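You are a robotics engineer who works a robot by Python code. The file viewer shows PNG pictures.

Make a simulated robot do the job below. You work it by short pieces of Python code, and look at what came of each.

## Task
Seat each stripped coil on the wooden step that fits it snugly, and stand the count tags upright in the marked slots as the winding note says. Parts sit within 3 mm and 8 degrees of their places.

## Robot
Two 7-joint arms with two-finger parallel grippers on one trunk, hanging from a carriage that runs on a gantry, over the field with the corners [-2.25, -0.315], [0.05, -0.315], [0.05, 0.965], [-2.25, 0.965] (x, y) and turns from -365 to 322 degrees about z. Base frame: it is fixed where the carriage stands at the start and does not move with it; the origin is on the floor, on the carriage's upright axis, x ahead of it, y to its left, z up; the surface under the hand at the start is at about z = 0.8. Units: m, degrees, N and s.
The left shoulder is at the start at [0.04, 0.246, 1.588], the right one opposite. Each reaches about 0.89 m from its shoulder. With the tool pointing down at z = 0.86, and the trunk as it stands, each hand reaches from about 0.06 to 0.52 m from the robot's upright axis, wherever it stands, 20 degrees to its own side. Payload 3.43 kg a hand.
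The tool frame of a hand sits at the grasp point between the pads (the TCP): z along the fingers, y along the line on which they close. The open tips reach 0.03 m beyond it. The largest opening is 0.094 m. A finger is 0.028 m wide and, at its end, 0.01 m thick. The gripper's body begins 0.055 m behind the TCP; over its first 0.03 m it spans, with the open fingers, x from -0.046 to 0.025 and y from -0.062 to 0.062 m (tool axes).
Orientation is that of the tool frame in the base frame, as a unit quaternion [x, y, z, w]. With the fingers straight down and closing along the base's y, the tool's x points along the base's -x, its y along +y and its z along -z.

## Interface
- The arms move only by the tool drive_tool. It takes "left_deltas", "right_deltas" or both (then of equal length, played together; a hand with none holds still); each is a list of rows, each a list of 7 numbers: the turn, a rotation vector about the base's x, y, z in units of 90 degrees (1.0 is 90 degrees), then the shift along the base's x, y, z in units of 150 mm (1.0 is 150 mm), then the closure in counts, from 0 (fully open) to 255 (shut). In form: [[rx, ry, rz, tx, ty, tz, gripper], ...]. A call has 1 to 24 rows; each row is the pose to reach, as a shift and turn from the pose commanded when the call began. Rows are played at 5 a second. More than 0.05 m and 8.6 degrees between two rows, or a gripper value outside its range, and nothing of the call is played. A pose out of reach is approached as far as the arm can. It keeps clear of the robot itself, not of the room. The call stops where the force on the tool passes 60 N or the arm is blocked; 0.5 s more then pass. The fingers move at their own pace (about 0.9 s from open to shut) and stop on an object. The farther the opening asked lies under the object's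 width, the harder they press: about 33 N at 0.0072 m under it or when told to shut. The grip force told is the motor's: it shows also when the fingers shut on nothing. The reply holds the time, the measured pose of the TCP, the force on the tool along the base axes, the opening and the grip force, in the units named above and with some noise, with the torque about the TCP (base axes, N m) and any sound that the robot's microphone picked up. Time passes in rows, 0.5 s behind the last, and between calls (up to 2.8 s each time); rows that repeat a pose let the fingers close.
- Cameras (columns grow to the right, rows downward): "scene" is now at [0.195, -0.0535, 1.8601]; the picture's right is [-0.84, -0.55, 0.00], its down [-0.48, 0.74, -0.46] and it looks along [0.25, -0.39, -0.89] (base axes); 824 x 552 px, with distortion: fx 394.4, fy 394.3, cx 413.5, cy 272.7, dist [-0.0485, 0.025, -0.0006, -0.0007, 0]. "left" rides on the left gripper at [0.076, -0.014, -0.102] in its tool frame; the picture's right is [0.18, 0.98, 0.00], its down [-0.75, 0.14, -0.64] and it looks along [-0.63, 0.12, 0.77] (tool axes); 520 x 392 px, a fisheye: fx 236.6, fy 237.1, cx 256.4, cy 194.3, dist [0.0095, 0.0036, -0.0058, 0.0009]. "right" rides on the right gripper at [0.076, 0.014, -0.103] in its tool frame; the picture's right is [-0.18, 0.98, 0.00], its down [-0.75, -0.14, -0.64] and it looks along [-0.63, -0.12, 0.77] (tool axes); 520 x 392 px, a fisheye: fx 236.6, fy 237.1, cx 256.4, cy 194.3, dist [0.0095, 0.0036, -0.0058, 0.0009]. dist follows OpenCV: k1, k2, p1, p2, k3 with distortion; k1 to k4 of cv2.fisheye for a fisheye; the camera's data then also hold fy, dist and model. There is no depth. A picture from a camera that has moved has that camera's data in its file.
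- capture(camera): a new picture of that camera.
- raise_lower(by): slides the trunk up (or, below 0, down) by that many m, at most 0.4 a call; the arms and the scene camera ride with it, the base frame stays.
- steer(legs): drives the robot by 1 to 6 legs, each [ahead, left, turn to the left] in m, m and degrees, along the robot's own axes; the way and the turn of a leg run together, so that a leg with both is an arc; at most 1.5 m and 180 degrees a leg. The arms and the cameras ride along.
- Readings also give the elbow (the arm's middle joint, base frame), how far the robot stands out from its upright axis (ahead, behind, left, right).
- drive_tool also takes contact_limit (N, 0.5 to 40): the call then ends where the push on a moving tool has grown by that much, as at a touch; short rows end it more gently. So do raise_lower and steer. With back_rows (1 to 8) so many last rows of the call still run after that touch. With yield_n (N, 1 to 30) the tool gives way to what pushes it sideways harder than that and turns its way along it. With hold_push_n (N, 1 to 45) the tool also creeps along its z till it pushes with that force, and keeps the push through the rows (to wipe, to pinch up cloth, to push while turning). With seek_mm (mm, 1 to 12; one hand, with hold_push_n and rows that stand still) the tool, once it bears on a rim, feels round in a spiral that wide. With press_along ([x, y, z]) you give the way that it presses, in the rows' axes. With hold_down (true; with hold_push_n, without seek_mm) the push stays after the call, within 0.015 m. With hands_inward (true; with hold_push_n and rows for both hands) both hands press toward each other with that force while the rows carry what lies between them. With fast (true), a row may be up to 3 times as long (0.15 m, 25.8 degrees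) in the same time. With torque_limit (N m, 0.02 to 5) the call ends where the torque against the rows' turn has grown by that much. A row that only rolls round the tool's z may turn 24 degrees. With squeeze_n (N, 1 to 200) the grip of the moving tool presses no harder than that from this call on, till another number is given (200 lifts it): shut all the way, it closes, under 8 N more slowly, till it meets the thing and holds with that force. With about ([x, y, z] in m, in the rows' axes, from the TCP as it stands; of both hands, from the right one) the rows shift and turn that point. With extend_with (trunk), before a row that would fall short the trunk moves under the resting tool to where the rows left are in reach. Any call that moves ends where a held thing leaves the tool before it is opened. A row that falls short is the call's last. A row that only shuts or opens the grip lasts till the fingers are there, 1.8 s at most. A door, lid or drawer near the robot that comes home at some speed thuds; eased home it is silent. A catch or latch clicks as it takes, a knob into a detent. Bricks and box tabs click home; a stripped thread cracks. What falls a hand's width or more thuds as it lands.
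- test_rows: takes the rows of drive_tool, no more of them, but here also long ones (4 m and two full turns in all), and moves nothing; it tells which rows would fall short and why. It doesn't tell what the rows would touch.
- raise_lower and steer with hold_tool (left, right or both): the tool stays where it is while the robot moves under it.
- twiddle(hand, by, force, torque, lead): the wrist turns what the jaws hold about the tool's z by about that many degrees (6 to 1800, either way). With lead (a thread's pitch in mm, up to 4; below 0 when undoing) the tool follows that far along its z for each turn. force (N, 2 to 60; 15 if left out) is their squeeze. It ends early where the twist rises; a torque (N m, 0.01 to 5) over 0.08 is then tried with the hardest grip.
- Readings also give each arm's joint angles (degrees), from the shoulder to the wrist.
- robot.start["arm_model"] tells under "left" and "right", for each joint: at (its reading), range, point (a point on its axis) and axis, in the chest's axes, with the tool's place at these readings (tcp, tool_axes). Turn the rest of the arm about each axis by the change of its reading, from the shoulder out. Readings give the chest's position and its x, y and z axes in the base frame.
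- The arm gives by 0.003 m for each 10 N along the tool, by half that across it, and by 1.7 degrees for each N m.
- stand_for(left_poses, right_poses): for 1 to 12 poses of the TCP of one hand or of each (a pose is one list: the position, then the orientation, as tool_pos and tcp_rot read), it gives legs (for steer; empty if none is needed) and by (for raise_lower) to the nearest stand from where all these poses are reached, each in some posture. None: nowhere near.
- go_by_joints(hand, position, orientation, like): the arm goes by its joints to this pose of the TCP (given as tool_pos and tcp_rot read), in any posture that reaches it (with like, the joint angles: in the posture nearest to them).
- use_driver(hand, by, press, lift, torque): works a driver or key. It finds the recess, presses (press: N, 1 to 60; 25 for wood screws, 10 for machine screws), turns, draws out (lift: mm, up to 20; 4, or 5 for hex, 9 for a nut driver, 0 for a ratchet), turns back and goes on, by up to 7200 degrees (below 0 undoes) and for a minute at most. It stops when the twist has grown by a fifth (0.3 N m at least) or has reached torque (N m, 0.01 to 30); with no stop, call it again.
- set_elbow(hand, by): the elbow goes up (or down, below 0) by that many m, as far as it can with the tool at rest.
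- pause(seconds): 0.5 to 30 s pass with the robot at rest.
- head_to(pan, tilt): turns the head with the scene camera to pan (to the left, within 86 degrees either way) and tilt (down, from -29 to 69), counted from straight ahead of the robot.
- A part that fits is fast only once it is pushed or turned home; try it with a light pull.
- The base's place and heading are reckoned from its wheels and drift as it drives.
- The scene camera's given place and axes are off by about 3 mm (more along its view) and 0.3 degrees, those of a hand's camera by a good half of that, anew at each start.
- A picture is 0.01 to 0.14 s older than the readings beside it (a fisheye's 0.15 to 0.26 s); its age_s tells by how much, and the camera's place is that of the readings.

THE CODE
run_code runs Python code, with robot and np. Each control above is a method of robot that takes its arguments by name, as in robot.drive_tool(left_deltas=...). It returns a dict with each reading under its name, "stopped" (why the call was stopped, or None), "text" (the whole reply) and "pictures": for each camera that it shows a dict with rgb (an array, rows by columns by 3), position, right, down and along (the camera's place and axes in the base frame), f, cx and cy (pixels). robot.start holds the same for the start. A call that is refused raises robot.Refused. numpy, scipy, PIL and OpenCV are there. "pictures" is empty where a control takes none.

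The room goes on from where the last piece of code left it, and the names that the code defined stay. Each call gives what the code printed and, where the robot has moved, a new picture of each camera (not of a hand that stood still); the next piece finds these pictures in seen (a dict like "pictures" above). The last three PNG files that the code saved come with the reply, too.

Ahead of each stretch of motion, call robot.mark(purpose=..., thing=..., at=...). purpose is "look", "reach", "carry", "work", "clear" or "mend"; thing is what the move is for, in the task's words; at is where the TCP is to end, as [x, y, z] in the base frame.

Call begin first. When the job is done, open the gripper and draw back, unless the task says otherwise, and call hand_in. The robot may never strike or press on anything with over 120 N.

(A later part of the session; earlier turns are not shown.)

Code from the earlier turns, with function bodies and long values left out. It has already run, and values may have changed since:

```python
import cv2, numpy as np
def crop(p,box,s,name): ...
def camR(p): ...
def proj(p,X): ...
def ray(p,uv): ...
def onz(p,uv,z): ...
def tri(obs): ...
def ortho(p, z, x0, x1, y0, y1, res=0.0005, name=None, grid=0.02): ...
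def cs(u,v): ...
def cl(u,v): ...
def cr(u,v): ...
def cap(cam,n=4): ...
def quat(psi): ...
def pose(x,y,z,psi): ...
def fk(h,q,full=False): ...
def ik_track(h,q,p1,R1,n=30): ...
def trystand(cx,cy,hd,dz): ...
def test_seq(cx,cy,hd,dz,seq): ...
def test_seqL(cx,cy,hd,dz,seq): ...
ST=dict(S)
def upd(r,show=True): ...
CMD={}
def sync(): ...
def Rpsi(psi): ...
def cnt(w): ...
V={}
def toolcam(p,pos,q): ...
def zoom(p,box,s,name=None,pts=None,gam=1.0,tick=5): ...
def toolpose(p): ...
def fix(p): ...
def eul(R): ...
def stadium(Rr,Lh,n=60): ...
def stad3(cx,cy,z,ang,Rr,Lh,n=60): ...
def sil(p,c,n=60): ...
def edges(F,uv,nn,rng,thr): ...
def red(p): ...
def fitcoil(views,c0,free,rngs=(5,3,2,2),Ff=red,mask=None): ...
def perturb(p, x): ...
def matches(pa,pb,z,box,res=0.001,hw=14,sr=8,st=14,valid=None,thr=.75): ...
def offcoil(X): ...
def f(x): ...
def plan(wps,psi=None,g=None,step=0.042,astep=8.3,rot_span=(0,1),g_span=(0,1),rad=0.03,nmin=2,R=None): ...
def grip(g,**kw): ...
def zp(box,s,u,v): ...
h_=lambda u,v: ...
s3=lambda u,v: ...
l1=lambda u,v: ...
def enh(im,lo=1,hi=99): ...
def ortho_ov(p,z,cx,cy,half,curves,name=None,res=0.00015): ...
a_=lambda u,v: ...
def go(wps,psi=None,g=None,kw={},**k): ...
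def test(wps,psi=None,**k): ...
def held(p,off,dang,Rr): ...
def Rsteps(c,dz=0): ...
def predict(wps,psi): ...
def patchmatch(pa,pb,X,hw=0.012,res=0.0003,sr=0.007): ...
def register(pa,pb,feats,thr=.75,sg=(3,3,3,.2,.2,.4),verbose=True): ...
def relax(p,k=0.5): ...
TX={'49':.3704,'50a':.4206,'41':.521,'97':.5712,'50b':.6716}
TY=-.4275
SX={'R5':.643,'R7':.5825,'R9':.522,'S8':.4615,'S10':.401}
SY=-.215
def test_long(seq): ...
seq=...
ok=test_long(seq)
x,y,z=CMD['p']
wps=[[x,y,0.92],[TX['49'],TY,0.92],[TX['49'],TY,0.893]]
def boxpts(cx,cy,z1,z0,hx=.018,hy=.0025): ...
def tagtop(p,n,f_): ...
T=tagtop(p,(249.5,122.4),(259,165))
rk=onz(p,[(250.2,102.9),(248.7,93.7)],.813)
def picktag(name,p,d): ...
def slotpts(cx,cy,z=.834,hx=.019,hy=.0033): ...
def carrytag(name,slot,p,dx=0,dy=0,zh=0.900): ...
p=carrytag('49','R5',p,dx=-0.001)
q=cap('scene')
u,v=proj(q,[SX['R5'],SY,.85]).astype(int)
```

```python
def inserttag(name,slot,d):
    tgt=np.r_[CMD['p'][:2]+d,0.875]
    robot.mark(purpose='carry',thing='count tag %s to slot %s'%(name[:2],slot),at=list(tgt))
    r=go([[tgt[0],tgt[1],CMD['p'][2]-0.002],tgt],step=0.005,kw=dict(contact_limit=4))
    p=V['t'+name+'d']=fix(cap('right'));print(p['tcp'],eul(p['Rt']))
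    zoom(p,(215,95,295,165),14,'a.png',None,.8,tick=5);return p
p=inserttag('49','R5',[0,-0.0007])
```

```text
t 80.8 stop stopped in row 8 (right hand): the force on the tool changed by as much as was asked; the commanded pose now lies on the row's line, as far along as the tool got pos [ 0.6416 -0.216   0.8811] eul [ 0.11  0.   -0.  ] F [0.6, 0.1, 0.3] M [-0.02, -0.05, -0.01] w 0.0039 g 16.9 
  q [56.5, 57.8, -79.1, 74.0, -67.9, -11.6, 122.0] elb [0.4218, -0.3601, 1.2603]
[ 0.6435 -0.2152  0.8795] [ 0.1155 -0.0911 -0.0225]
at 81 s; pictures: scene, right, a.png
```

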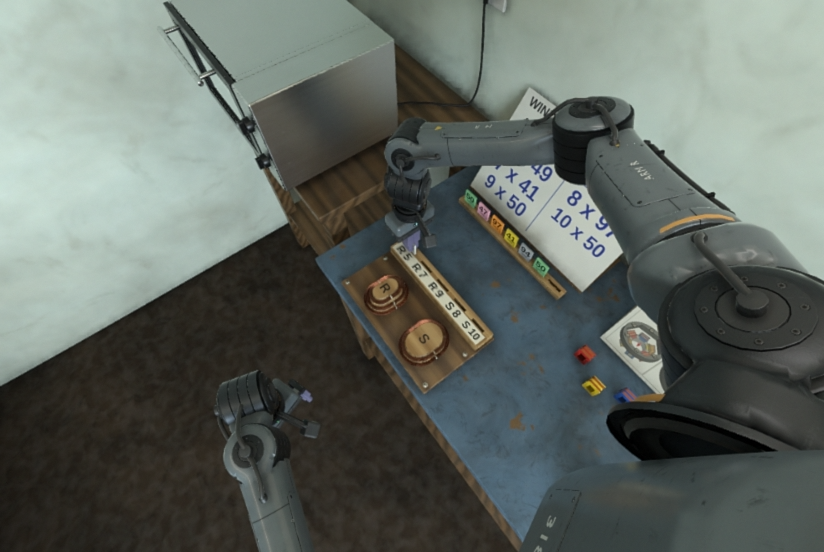

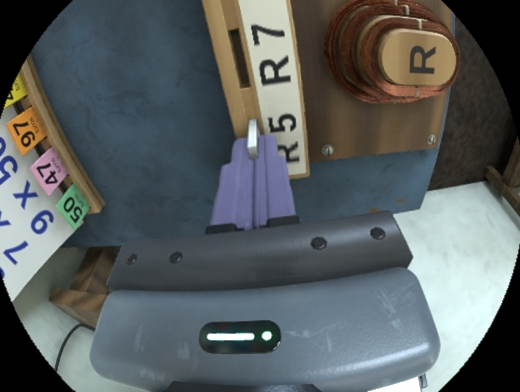

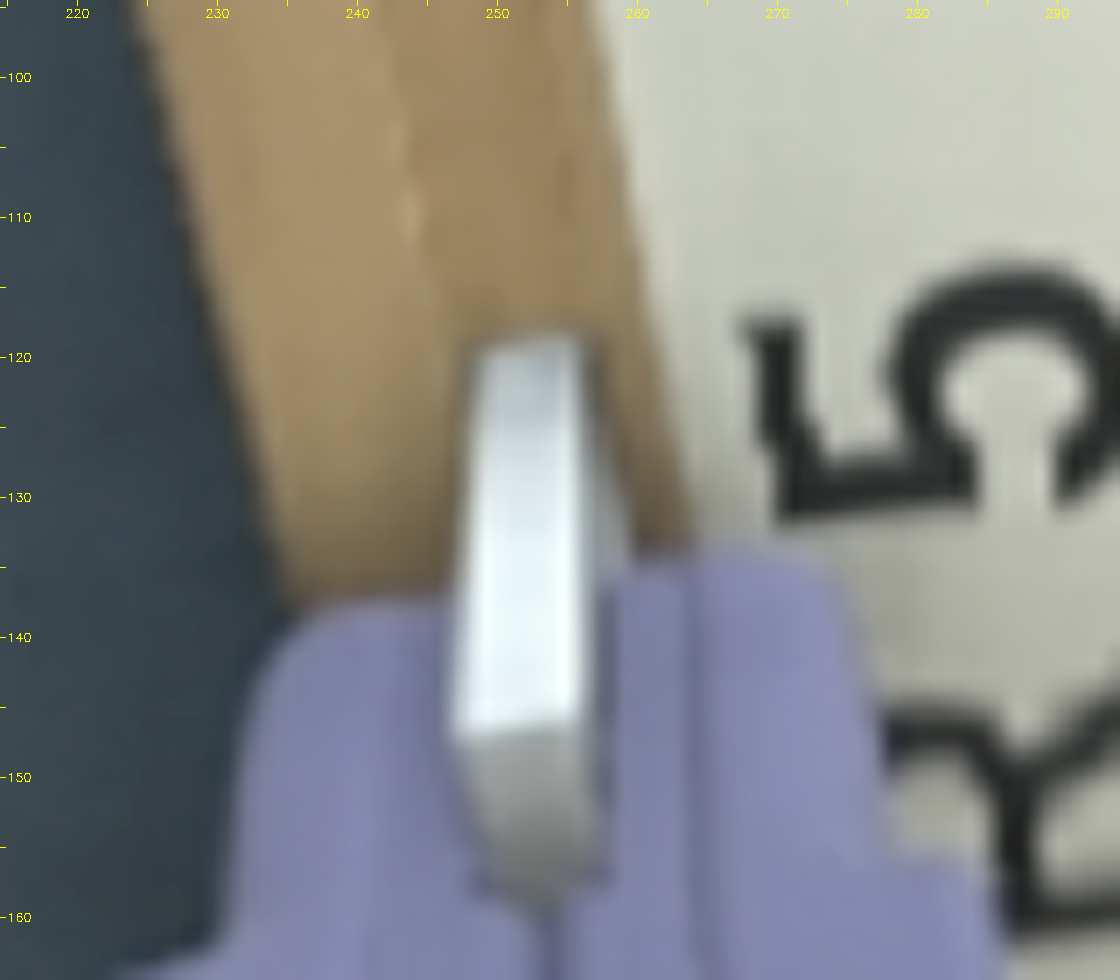

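```python
def nexttag(prev,name,p):
    relax(p,.5);x,y,z=CMD['p']
    robot.mark(purpose='clear',thing='count tag '+prev[:2],at=[x,y,0.925])
    grip(cnt(0.026))
    robot.mark(purpose='reach',thing='count tag '+name[:2],at=[TX[name],TY,0.86])
    r=go([[x,y,0.927],[TX[name],TY,0.915],[TX[name],TY,0.893]],psi=0,rot_span=(.2,.8))
    p=V['t'+name+'h']=fix(cap('right'));print(p['tcp'],eul(p['Rt']),p['age_s'])
    zoom(p,(215,85,295,175),12,'a.png',None,.8,tick=5)
    zoom(cap('scene'),(380,215,510,355),7,'c.png',None,.9,tick=10);return p
TY=-.429
p=nexttag('49','41',p)
```

```text
t 81.5 stop None pos [ 0.6416 -0.216   0.881 ] eul [ 0.11  0.   -0.  ] F [0.1, 0.1, 0.3] M [0.01, 0.0, -0.01] w 0.0263 g 0.1 
  q [56.5, 57.8, -79.1, 74.0, -67.9, -11.6, 122.0] elb [0.4218, -0.3601, 1.2603]
t 84.0 stop None pos [ 0.5209 -0.4303  0.8934] eul [-0.    0.23  0.11] F [0.0, -0.2, -0.4] M [0.0, 0.01, -0.01] w 0.0263 g 0.0 
  q [41.4, 89.1, -81.2, 89.1, -50.4, 0.1, 109.7] elb [0.3064, -0.4714, 1.3425]
[ 0.5214 -0.43    0.8926] [0.0034 0.2578 0.1619] 0.248
at 84 s; pictures: scene, right, a.png, c.png
```

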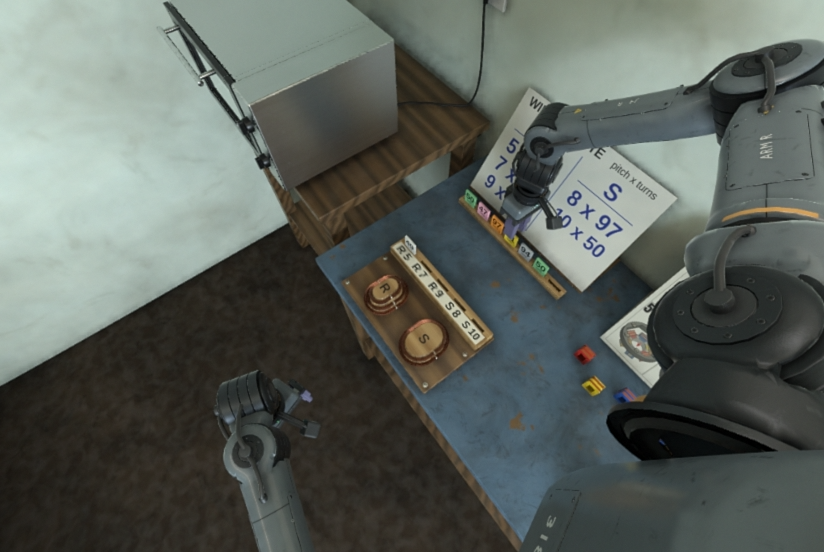

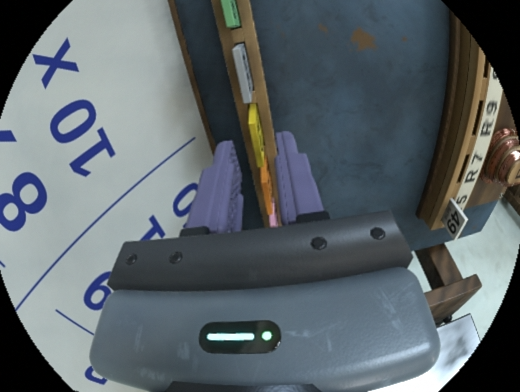

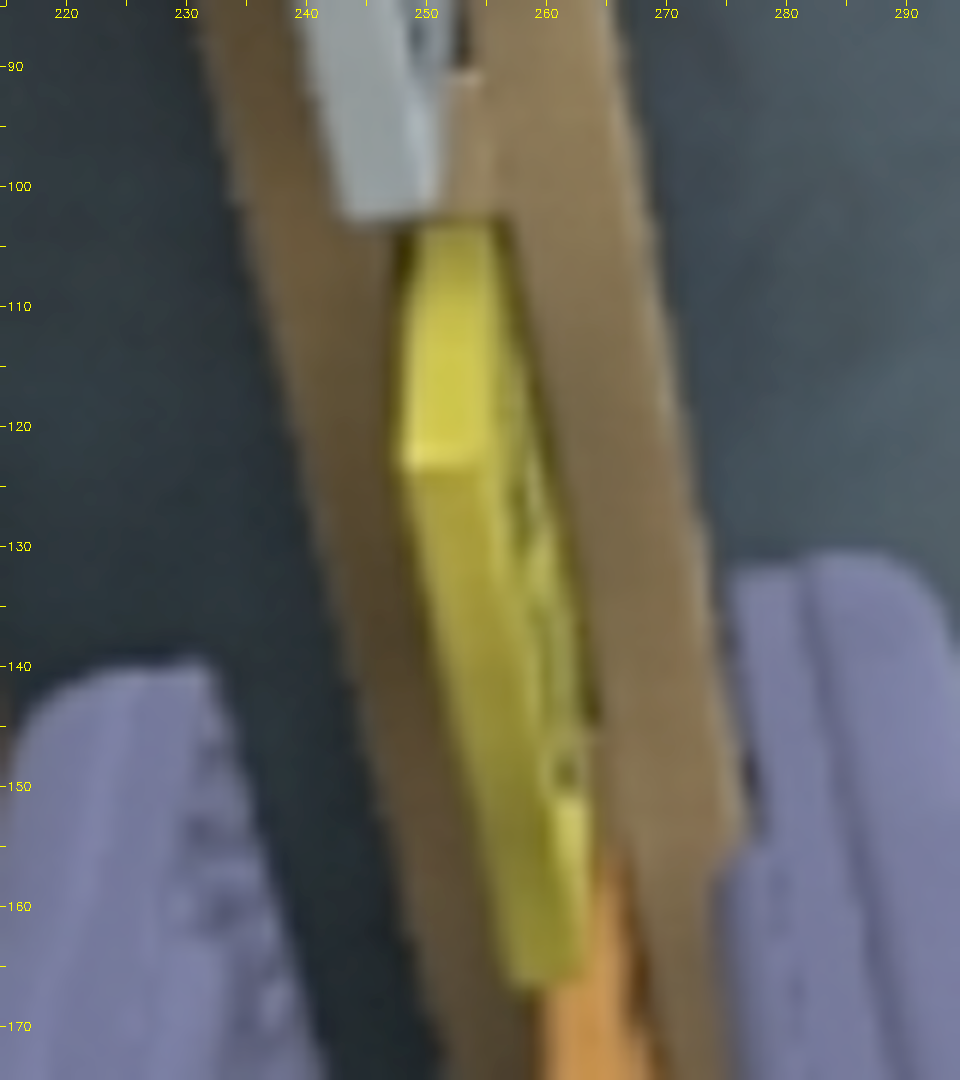

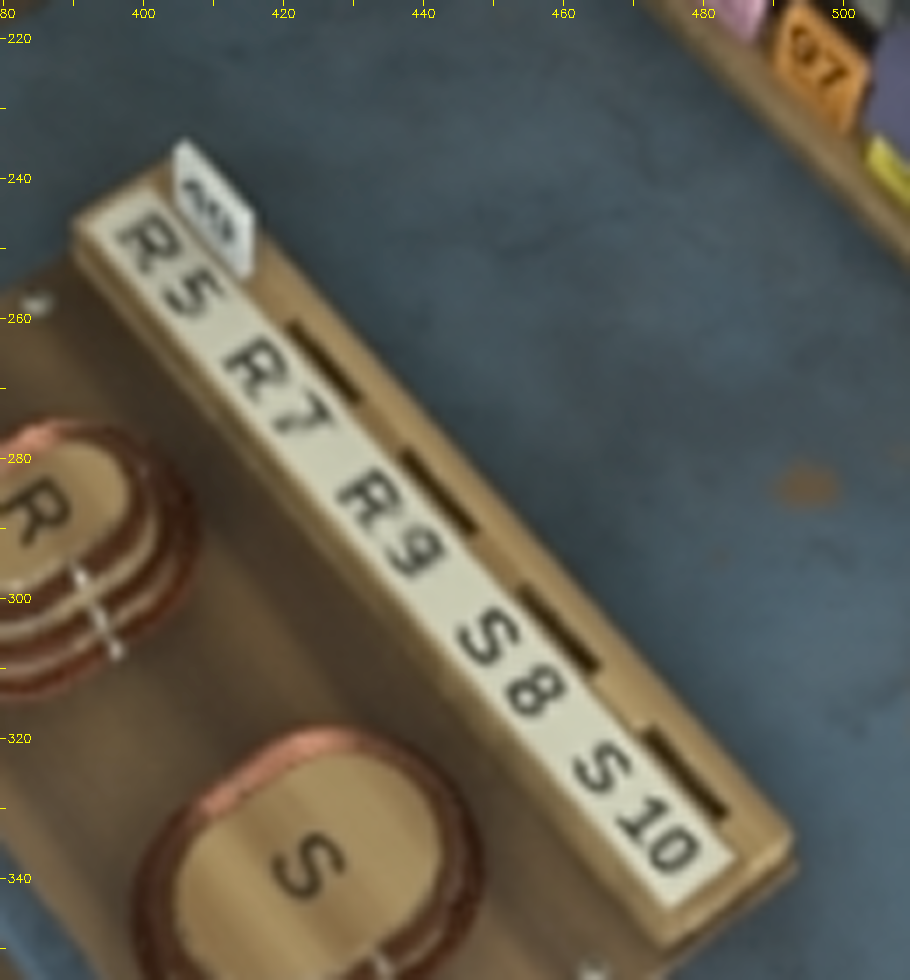

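```python
T=tagtop(p,(251.3,123.5),(260.2,166.7));rk=onz(p,[(252.0,103.0)],.813);print(rk)
p=picktag('41',p,np.array([T[0]+0.0007,(T[1]+rk[:,1].mean())/2])-p['tcp'][:2])
```

```text
top [ 0.522  -0.4309  0.8493] len 0.03466127812808163 yaw -0.34139937767634937 rel [ 0.0006 -0.0009 -0.0433]
[[ 0.502  -0.4303  0.813 ]]
t 85.4 stop None pos [ 0.5222 -0.4299  0.8591] eul [ 0.    0.   -0.23] F [-0.7, 0.6, 0.6] M [-0.01, -0.02, 0.02] w 0.0263 g 0.1 
  q [39.0, 85.2, -82.5, 84.8, -46.5, -0.4, 109.0] elb [0.3179, -0.4659, 1.3225]
t 86.9 stop None pos [ 0.5222 -0.43    0.859 ] eul [ 0.    0.   -0.23] F [-0.8, -0.7, 0.7] M [0.0, -0.04, 0.01] w 0.0042 g 17.5 
  q [39.0, 85.2, -82.6, 84.8, -46.4, -0.4, 109.0] elb [0.3179, -0.4659, 1.3225]
[ 0.5236 -0.429   0.8599] [ 0.0697 -0.0281 -0.1873]
at 87 s; pictures: scene, right, a.png
```

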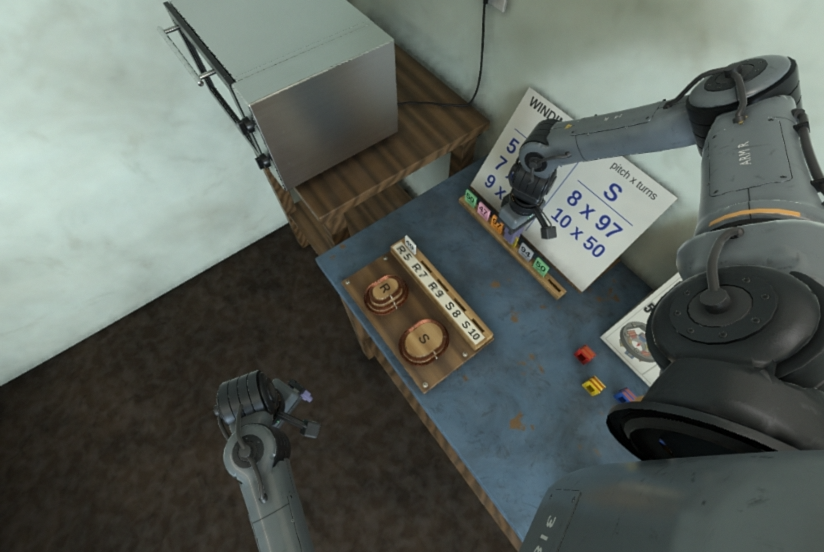

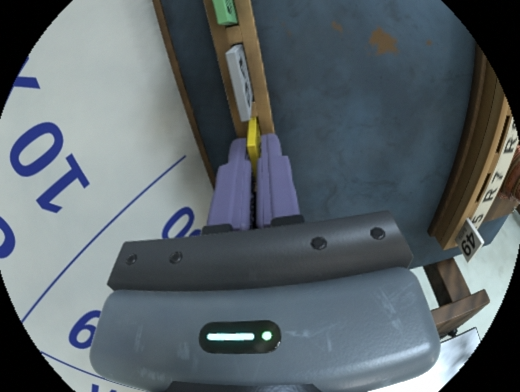

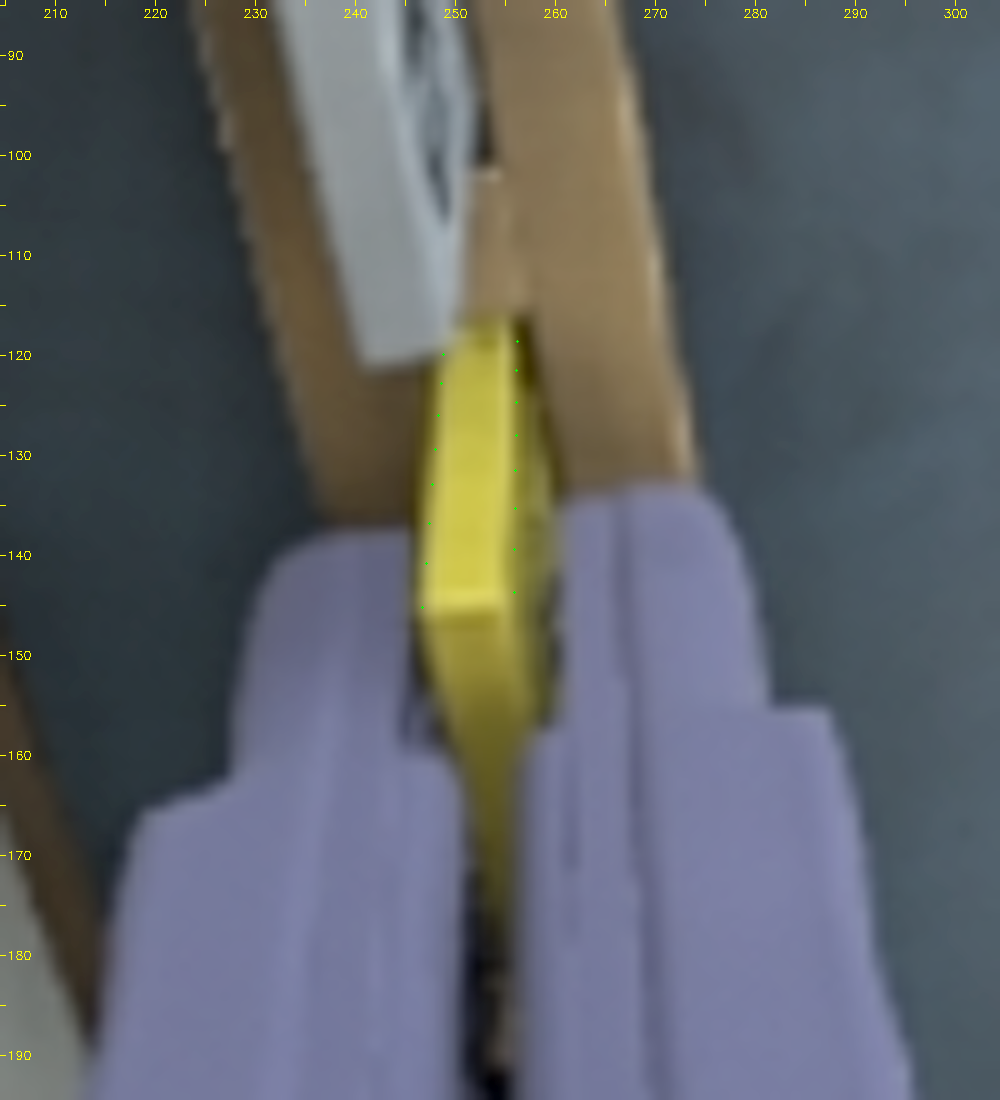

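```python
print('near top',onz(p,(250.8,145.6),.8493)-p['tcp'],'slot end',onz(p,(252.3,117.0),.813)-p['tcp'])
SY=-.2153
p=carrytag('41','R7',p,dx=0.0)
ortho(p,0.834,0.49,0.65,-0.26,-0.15,res=0.00015,grid=0.01,name='b.png');
```

```text
near top [-0.0174 -0.0004 -0.0106] slot end [-0.0197  0.0002 -0.0469]
t 89.4 stop None pos [ 0.5811 -0.2146  0.9007] eul [0.11 0.23 0.11] F [-0.2, 0.4, -0.5] M [-0.01, -0.03, 0.01] w 0.0042 g 16.4 
  q [53.4, 66.3, -77.7, 92.1, -68.7, -14.5, 131.2] elb [0.3952, -0.3978, 1.2731]
[ 0.5828 -0.2147  0.899 ] [0.1189 0.2264 0.1168]
at 89 s; pictures: scene, right, a.png, b.png
```

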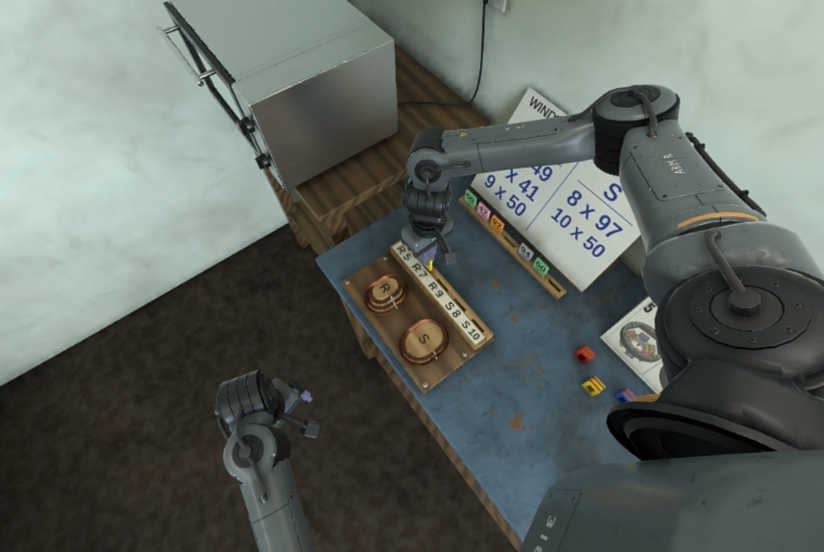

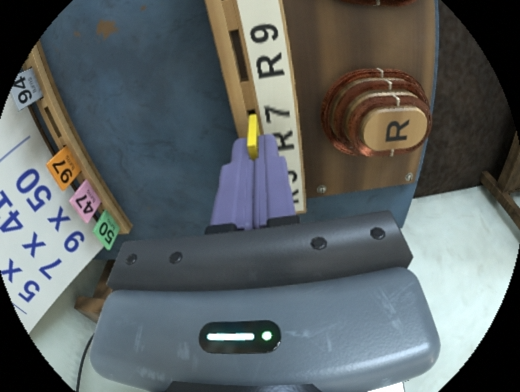

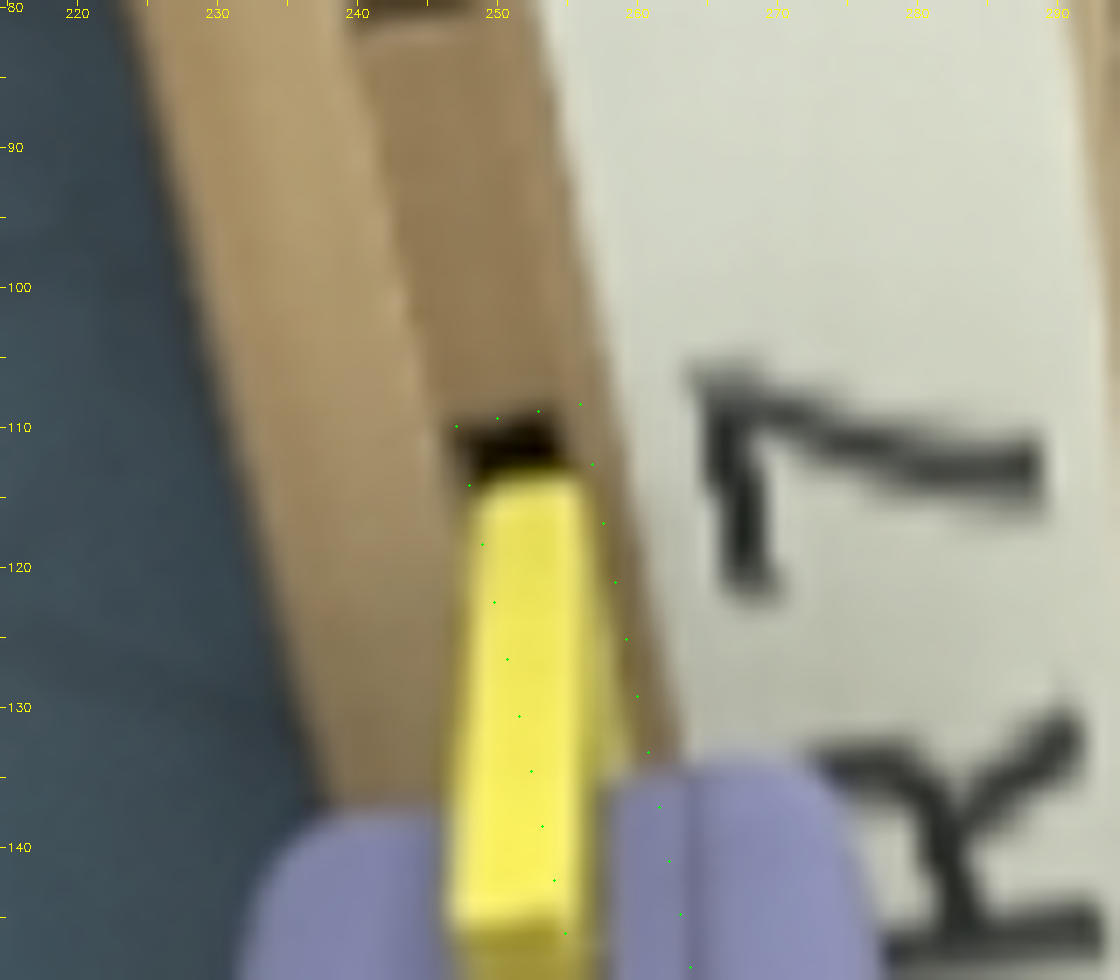

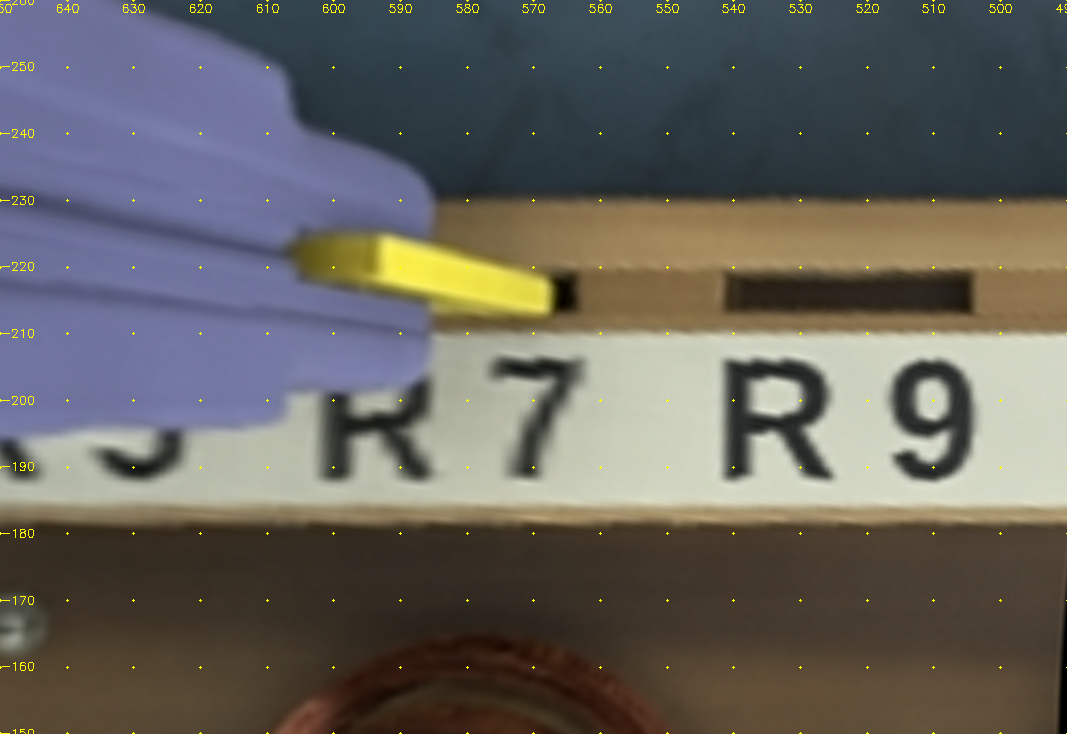

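```python
def slotoff(p,suv,tuv):
    q=V['t49s']
    d=(onz(q,suv,.834)-onz(q,(251.7,109.4),.834))-(onz(q,tuv,.8427)-onz(q,(252.3,114.4),.8427))
    d=d[:2]+[0,-0.00055];print('correction',d);return d
p=inserttag('41','R7',slotoff(p,(250.3,109.7),(252.1,113.7)))
```

```text
correction [ 0.0006 -0.0016]
t 91.4 stop stopped in row 8 (right hand): the force on the tool changed by as much as was asked; the commanded pose now lies on the row's line, as far along as the tool got pos [ 0.5819 -0.2153  0.8798] eul [0.11 0.23 0.11] F [-0.1, 0.7, 0.1] M [0.0, -0.03, -0.02] w 0.0042 g 17.0 
  q [51.5, 65.0, -78.2, 89.3, -66.0, -14.7, 129.2] elb [0.3959, -0.3957, 1.2639]
[ 0.5828 -0.2167  0.8797] [0.0679 0.1992 0.1719]
at 91 s; pictures: scene, right, a.png
```

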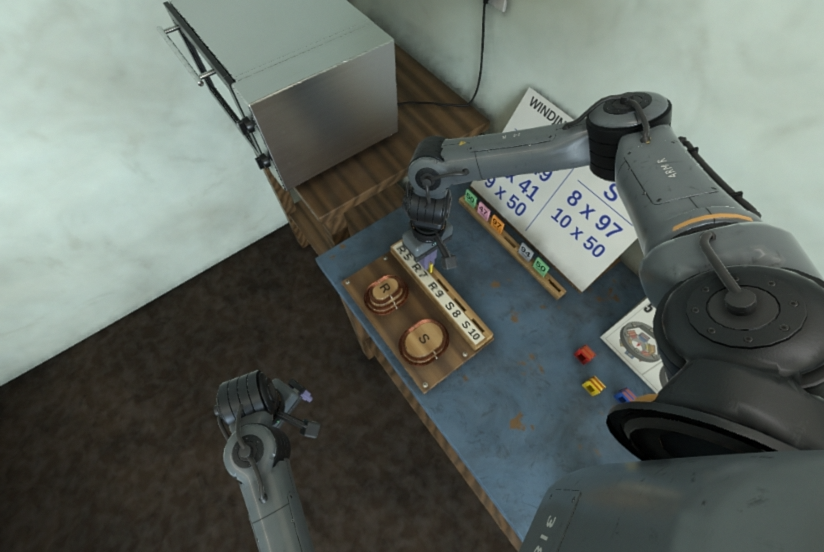

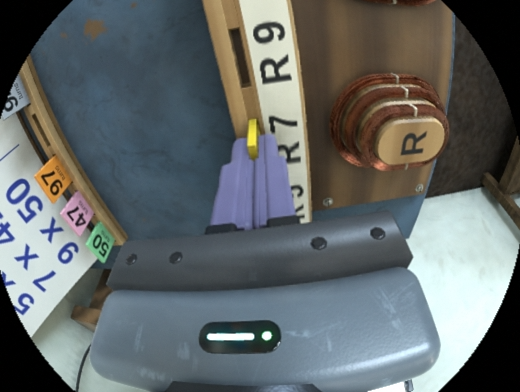

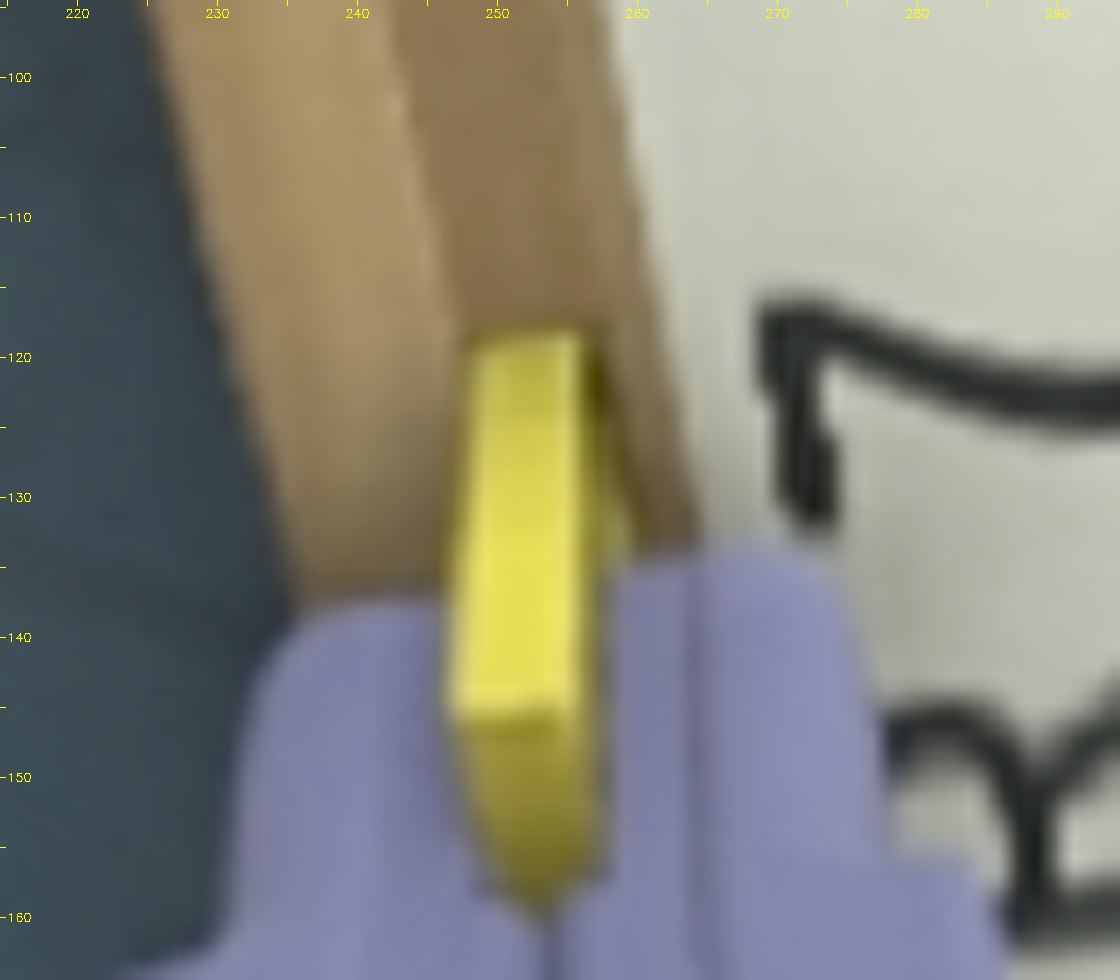

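```python
assert 'every row' in test_long([(TX['50b'],TY,.92,0),(TX['50b'],TY,.858,0),(TX['50b'],TY,.92,0),(SX['R9'],SY,.88,0)])
TY=-.4297
p=nexttag('41','50b',p)
```

```text
every row is in reach
t 92.4 stop None pos [ 0.5819 -0.2154  0.8798] eul [0.11 0.23 0.11] F [0.6, 0.5, 0.3] M [0.0, -0.02, 0.0] w 0.026 g 0.0 
  q [51.5, 65.0, -78.2, 89.3, -66.0, -14.7, 129.2] elb [0.3959, -0.3957, 1.2639]
t 94.6 stop None pos [ 0.6722 -0.4308  0.893 ] eul [-0.34  0.   -0.  ] F [-0.2, 1.3, -0.8] M [0.02, 0.0, -0.01] w 0.026 g 0.0 
  q [56.6, 61.7, -77.5, 40.6, -67.1, 3.0, 87.9] elb [0.4153, -0.3792, 1.2681]
[ 0.6725 -0.4309  0.8928] [-0.335  -0.0633 -0.0175] 0.223
at 95 s; pictures: scene, right, a.png, c.png
```

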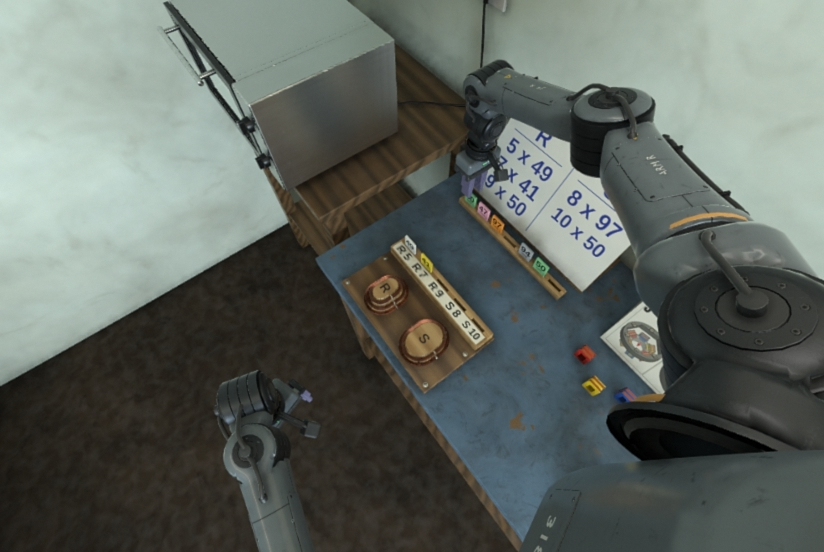

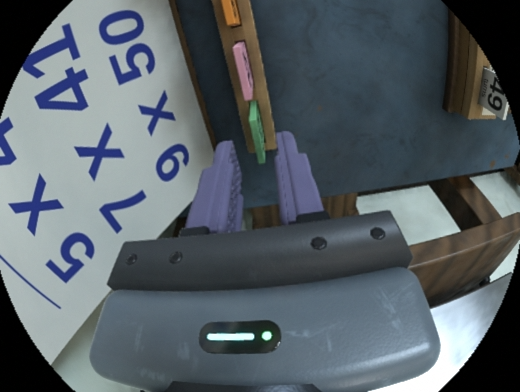

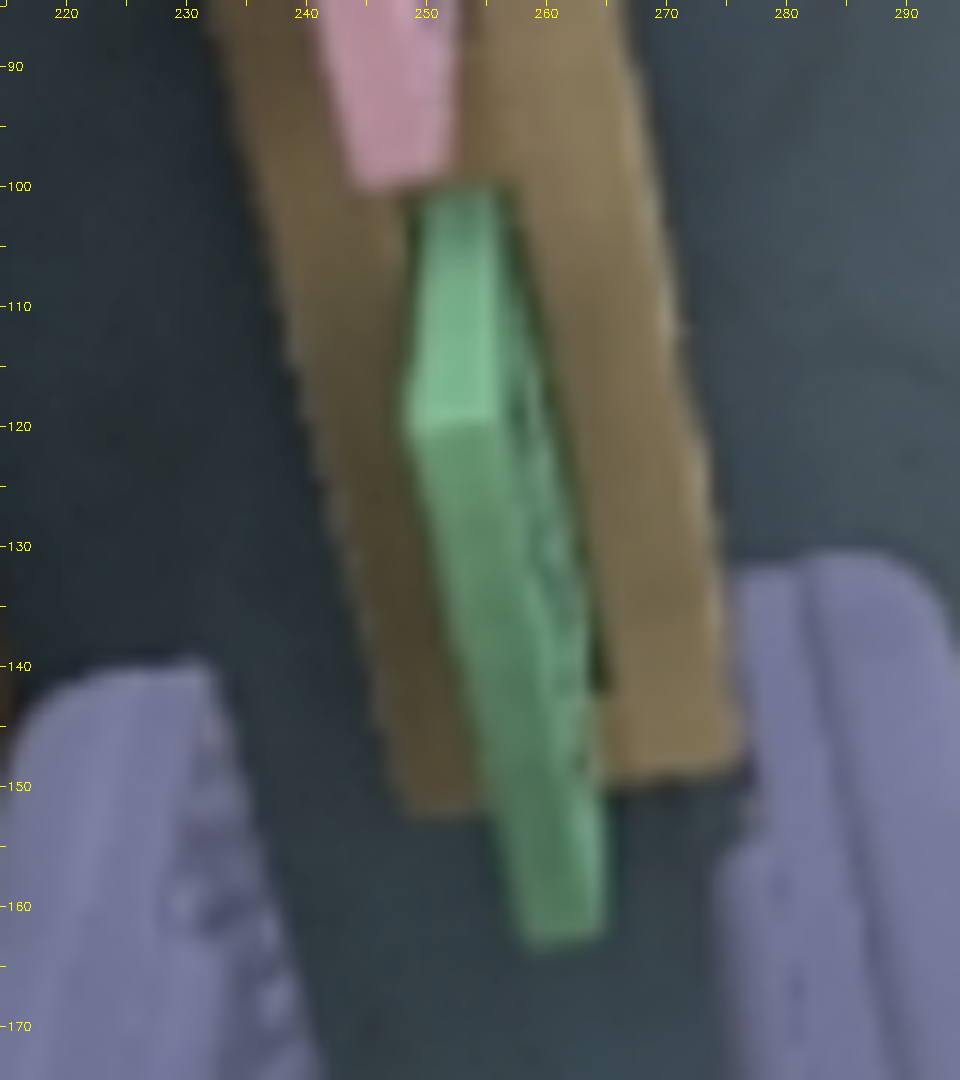

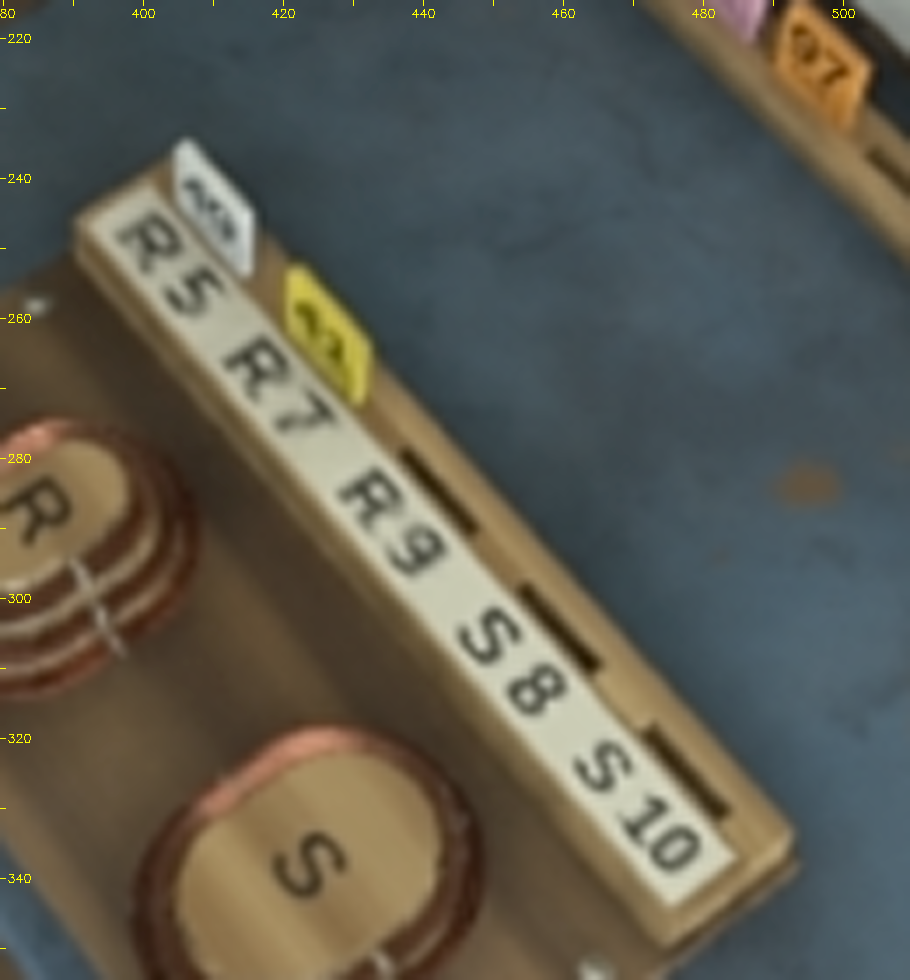

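```python
T=tagtop(p,(252.3,120.0),(261.6,163.3));rk=onz(p,[(252.7,100.2)],.813);print(rk)
p=picktag('50b',p,np.array([T[0]+0.0005,(T[1]+rk[:,1].mean())/2])-p['tcp'][:2])
assert 0.003<ST['right_width']<0.006 and np.linalg.norm(ST['right_wrist_force'])<4
SY=-.2156
p=carrytag('50b','R9',p,dx=0.0)
ortho(p,0.834,0.43,0.59,-0.26,-0.15,res=0.00015,grid=0.01,name='b.png');
```

```text
top [ 0.6709 -0.4306  0.8493] len 0.034414972093864585 yaw -0.06420442622777311 rel [-0.0016  0.0003 -0.0435]
[[ 0.6513 -0.4304  0.813 ]]
t 95.9 stop None pos [ 0.6699 -0.43    0.8605] eul [ 0.11 -0.   -0.11] F [0.1, 0.7, 0.2] M [-0.01, -0.02, 0.02] w 0.026 g 0.0 
  q [54.4, 57.1, -78.7, 33.3, -63.8, 5.4, 85.2] elb [0.4179, -0.3578, 1.2516]
t 98.0 stop None pos [ 0.67   -0.43    0.8603] eul [ 0.11 -0.   -0.11] F [0.1, -0.9, 0.1] M [-0.03, 0.0, 0.03] w 0.0042 g 16.6 
  q [54.4, 57.1, -78.7, 33.2, -63.7, 5.4, 85.2] elb [0.4179, -0.3578, 1.2516]
[ 0.6709 -0.4291  0.8602] [ 0.0739 -0.0529  0.0784]
t 100.5 stop None pos [ 0.5207 -0.2138  0.9007] eul [ 0.11 -0.11 -0.11] F [0.1, -0.7, 0.0] M [0.0, 0.05, 0.03] w 0.0042 g 17.9 
  q [48.6, 72.5, -77.8, 105.4, -65.9, -18.4, 137.4] elb [0.3685, -0.4257, 1.2864]
[ 0.5204 -0.2147  0.8995] [ 0.0188 -0.0337  0.0292]
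at 101 s; pictures: scene, right, a.png, b.png
```

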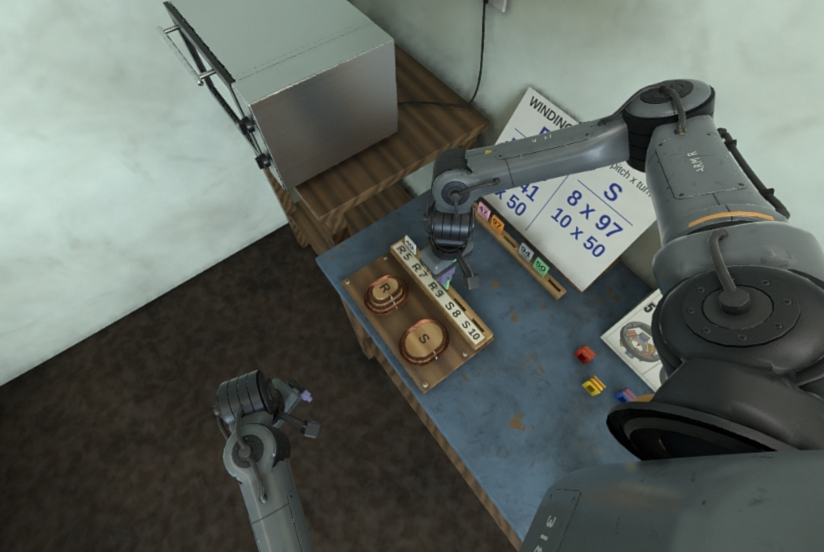

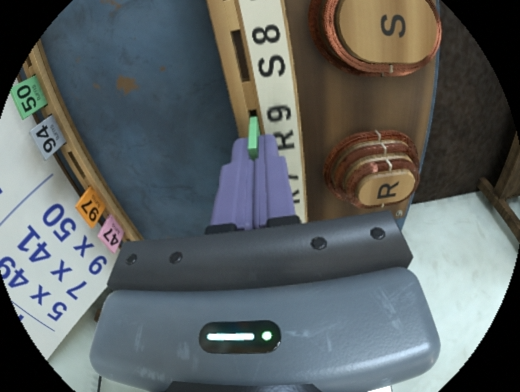

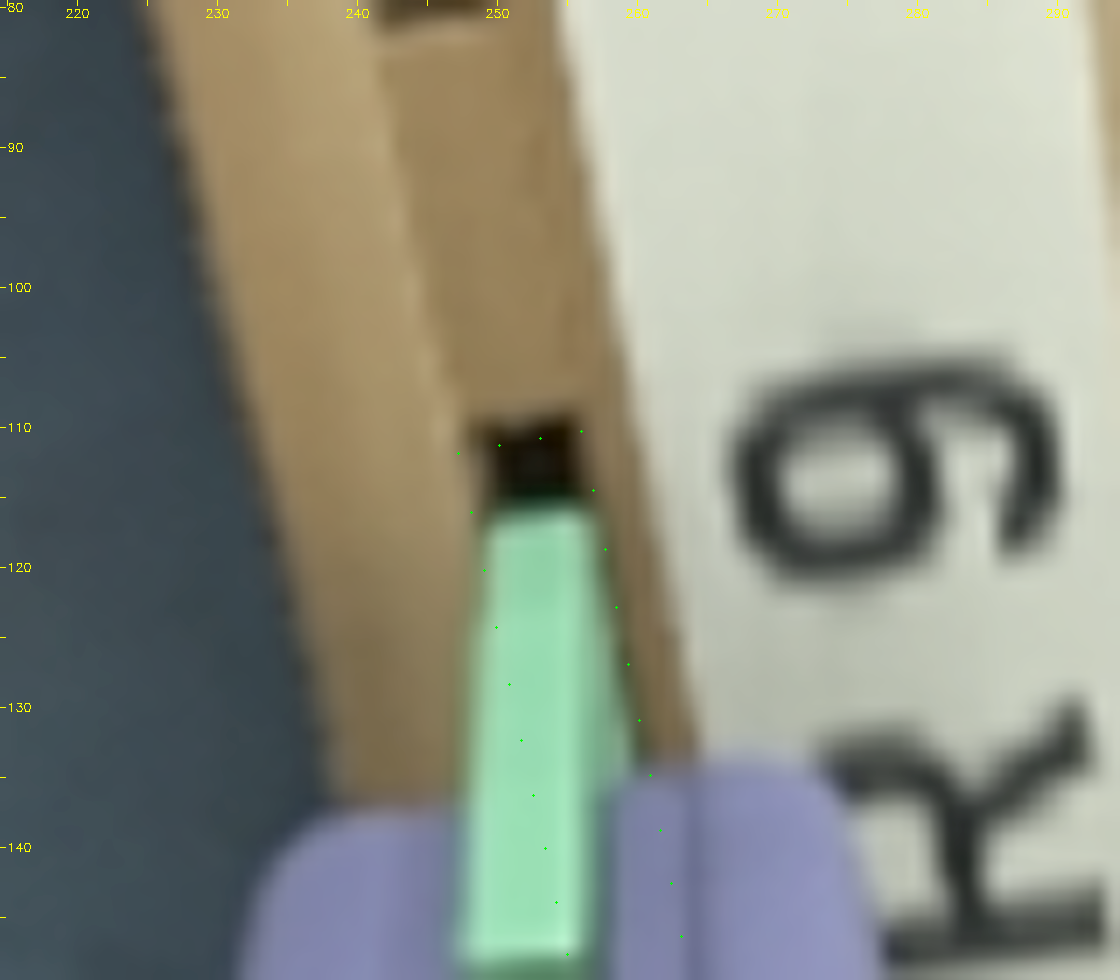

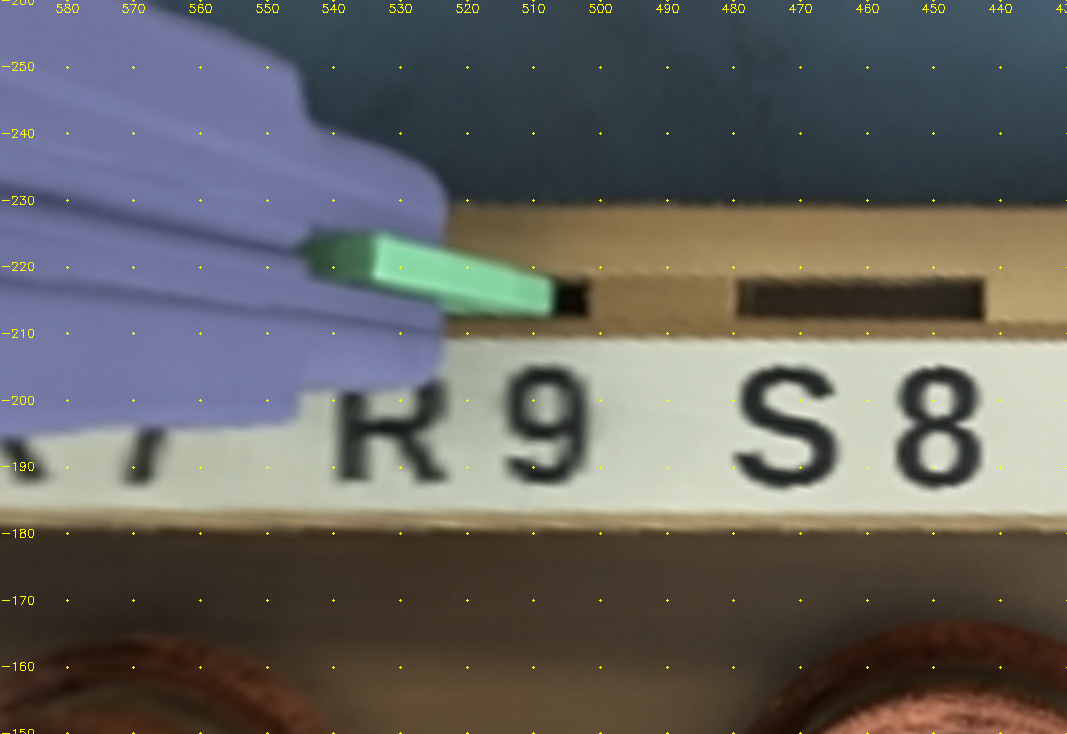

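```python
p=inserttag('50b','R9',slotoff(p,(251.8,109.5),(252.8,115.8))+[0,0.0002])
```

```text
correction [-0.001  -0.0006]
t 102.5 stop stopped in row 8 (right hand): the force on the tool changed by as much as was asked; the commanded pose now lies on the row's line, as far along as the tool got pos [ 0.5195 -0.216   0.88  ] eul [ 0.11 -0.   -0.11] F [0.0, 0.3, 1.0] M [-0.01, -0.01, -0.03] w 0.0042 g 18.1 
  q [46.7, 71.1, -78.5, 102.8, -63.0, -19.0, 135.4] elb [0.3696, -0.4215, 1.2773]
[ 0.521  -0.2156  0.8795] [ 0.1309 -0.0905  0.0116]
at 103 s; pictures: scene, right, a.png
```

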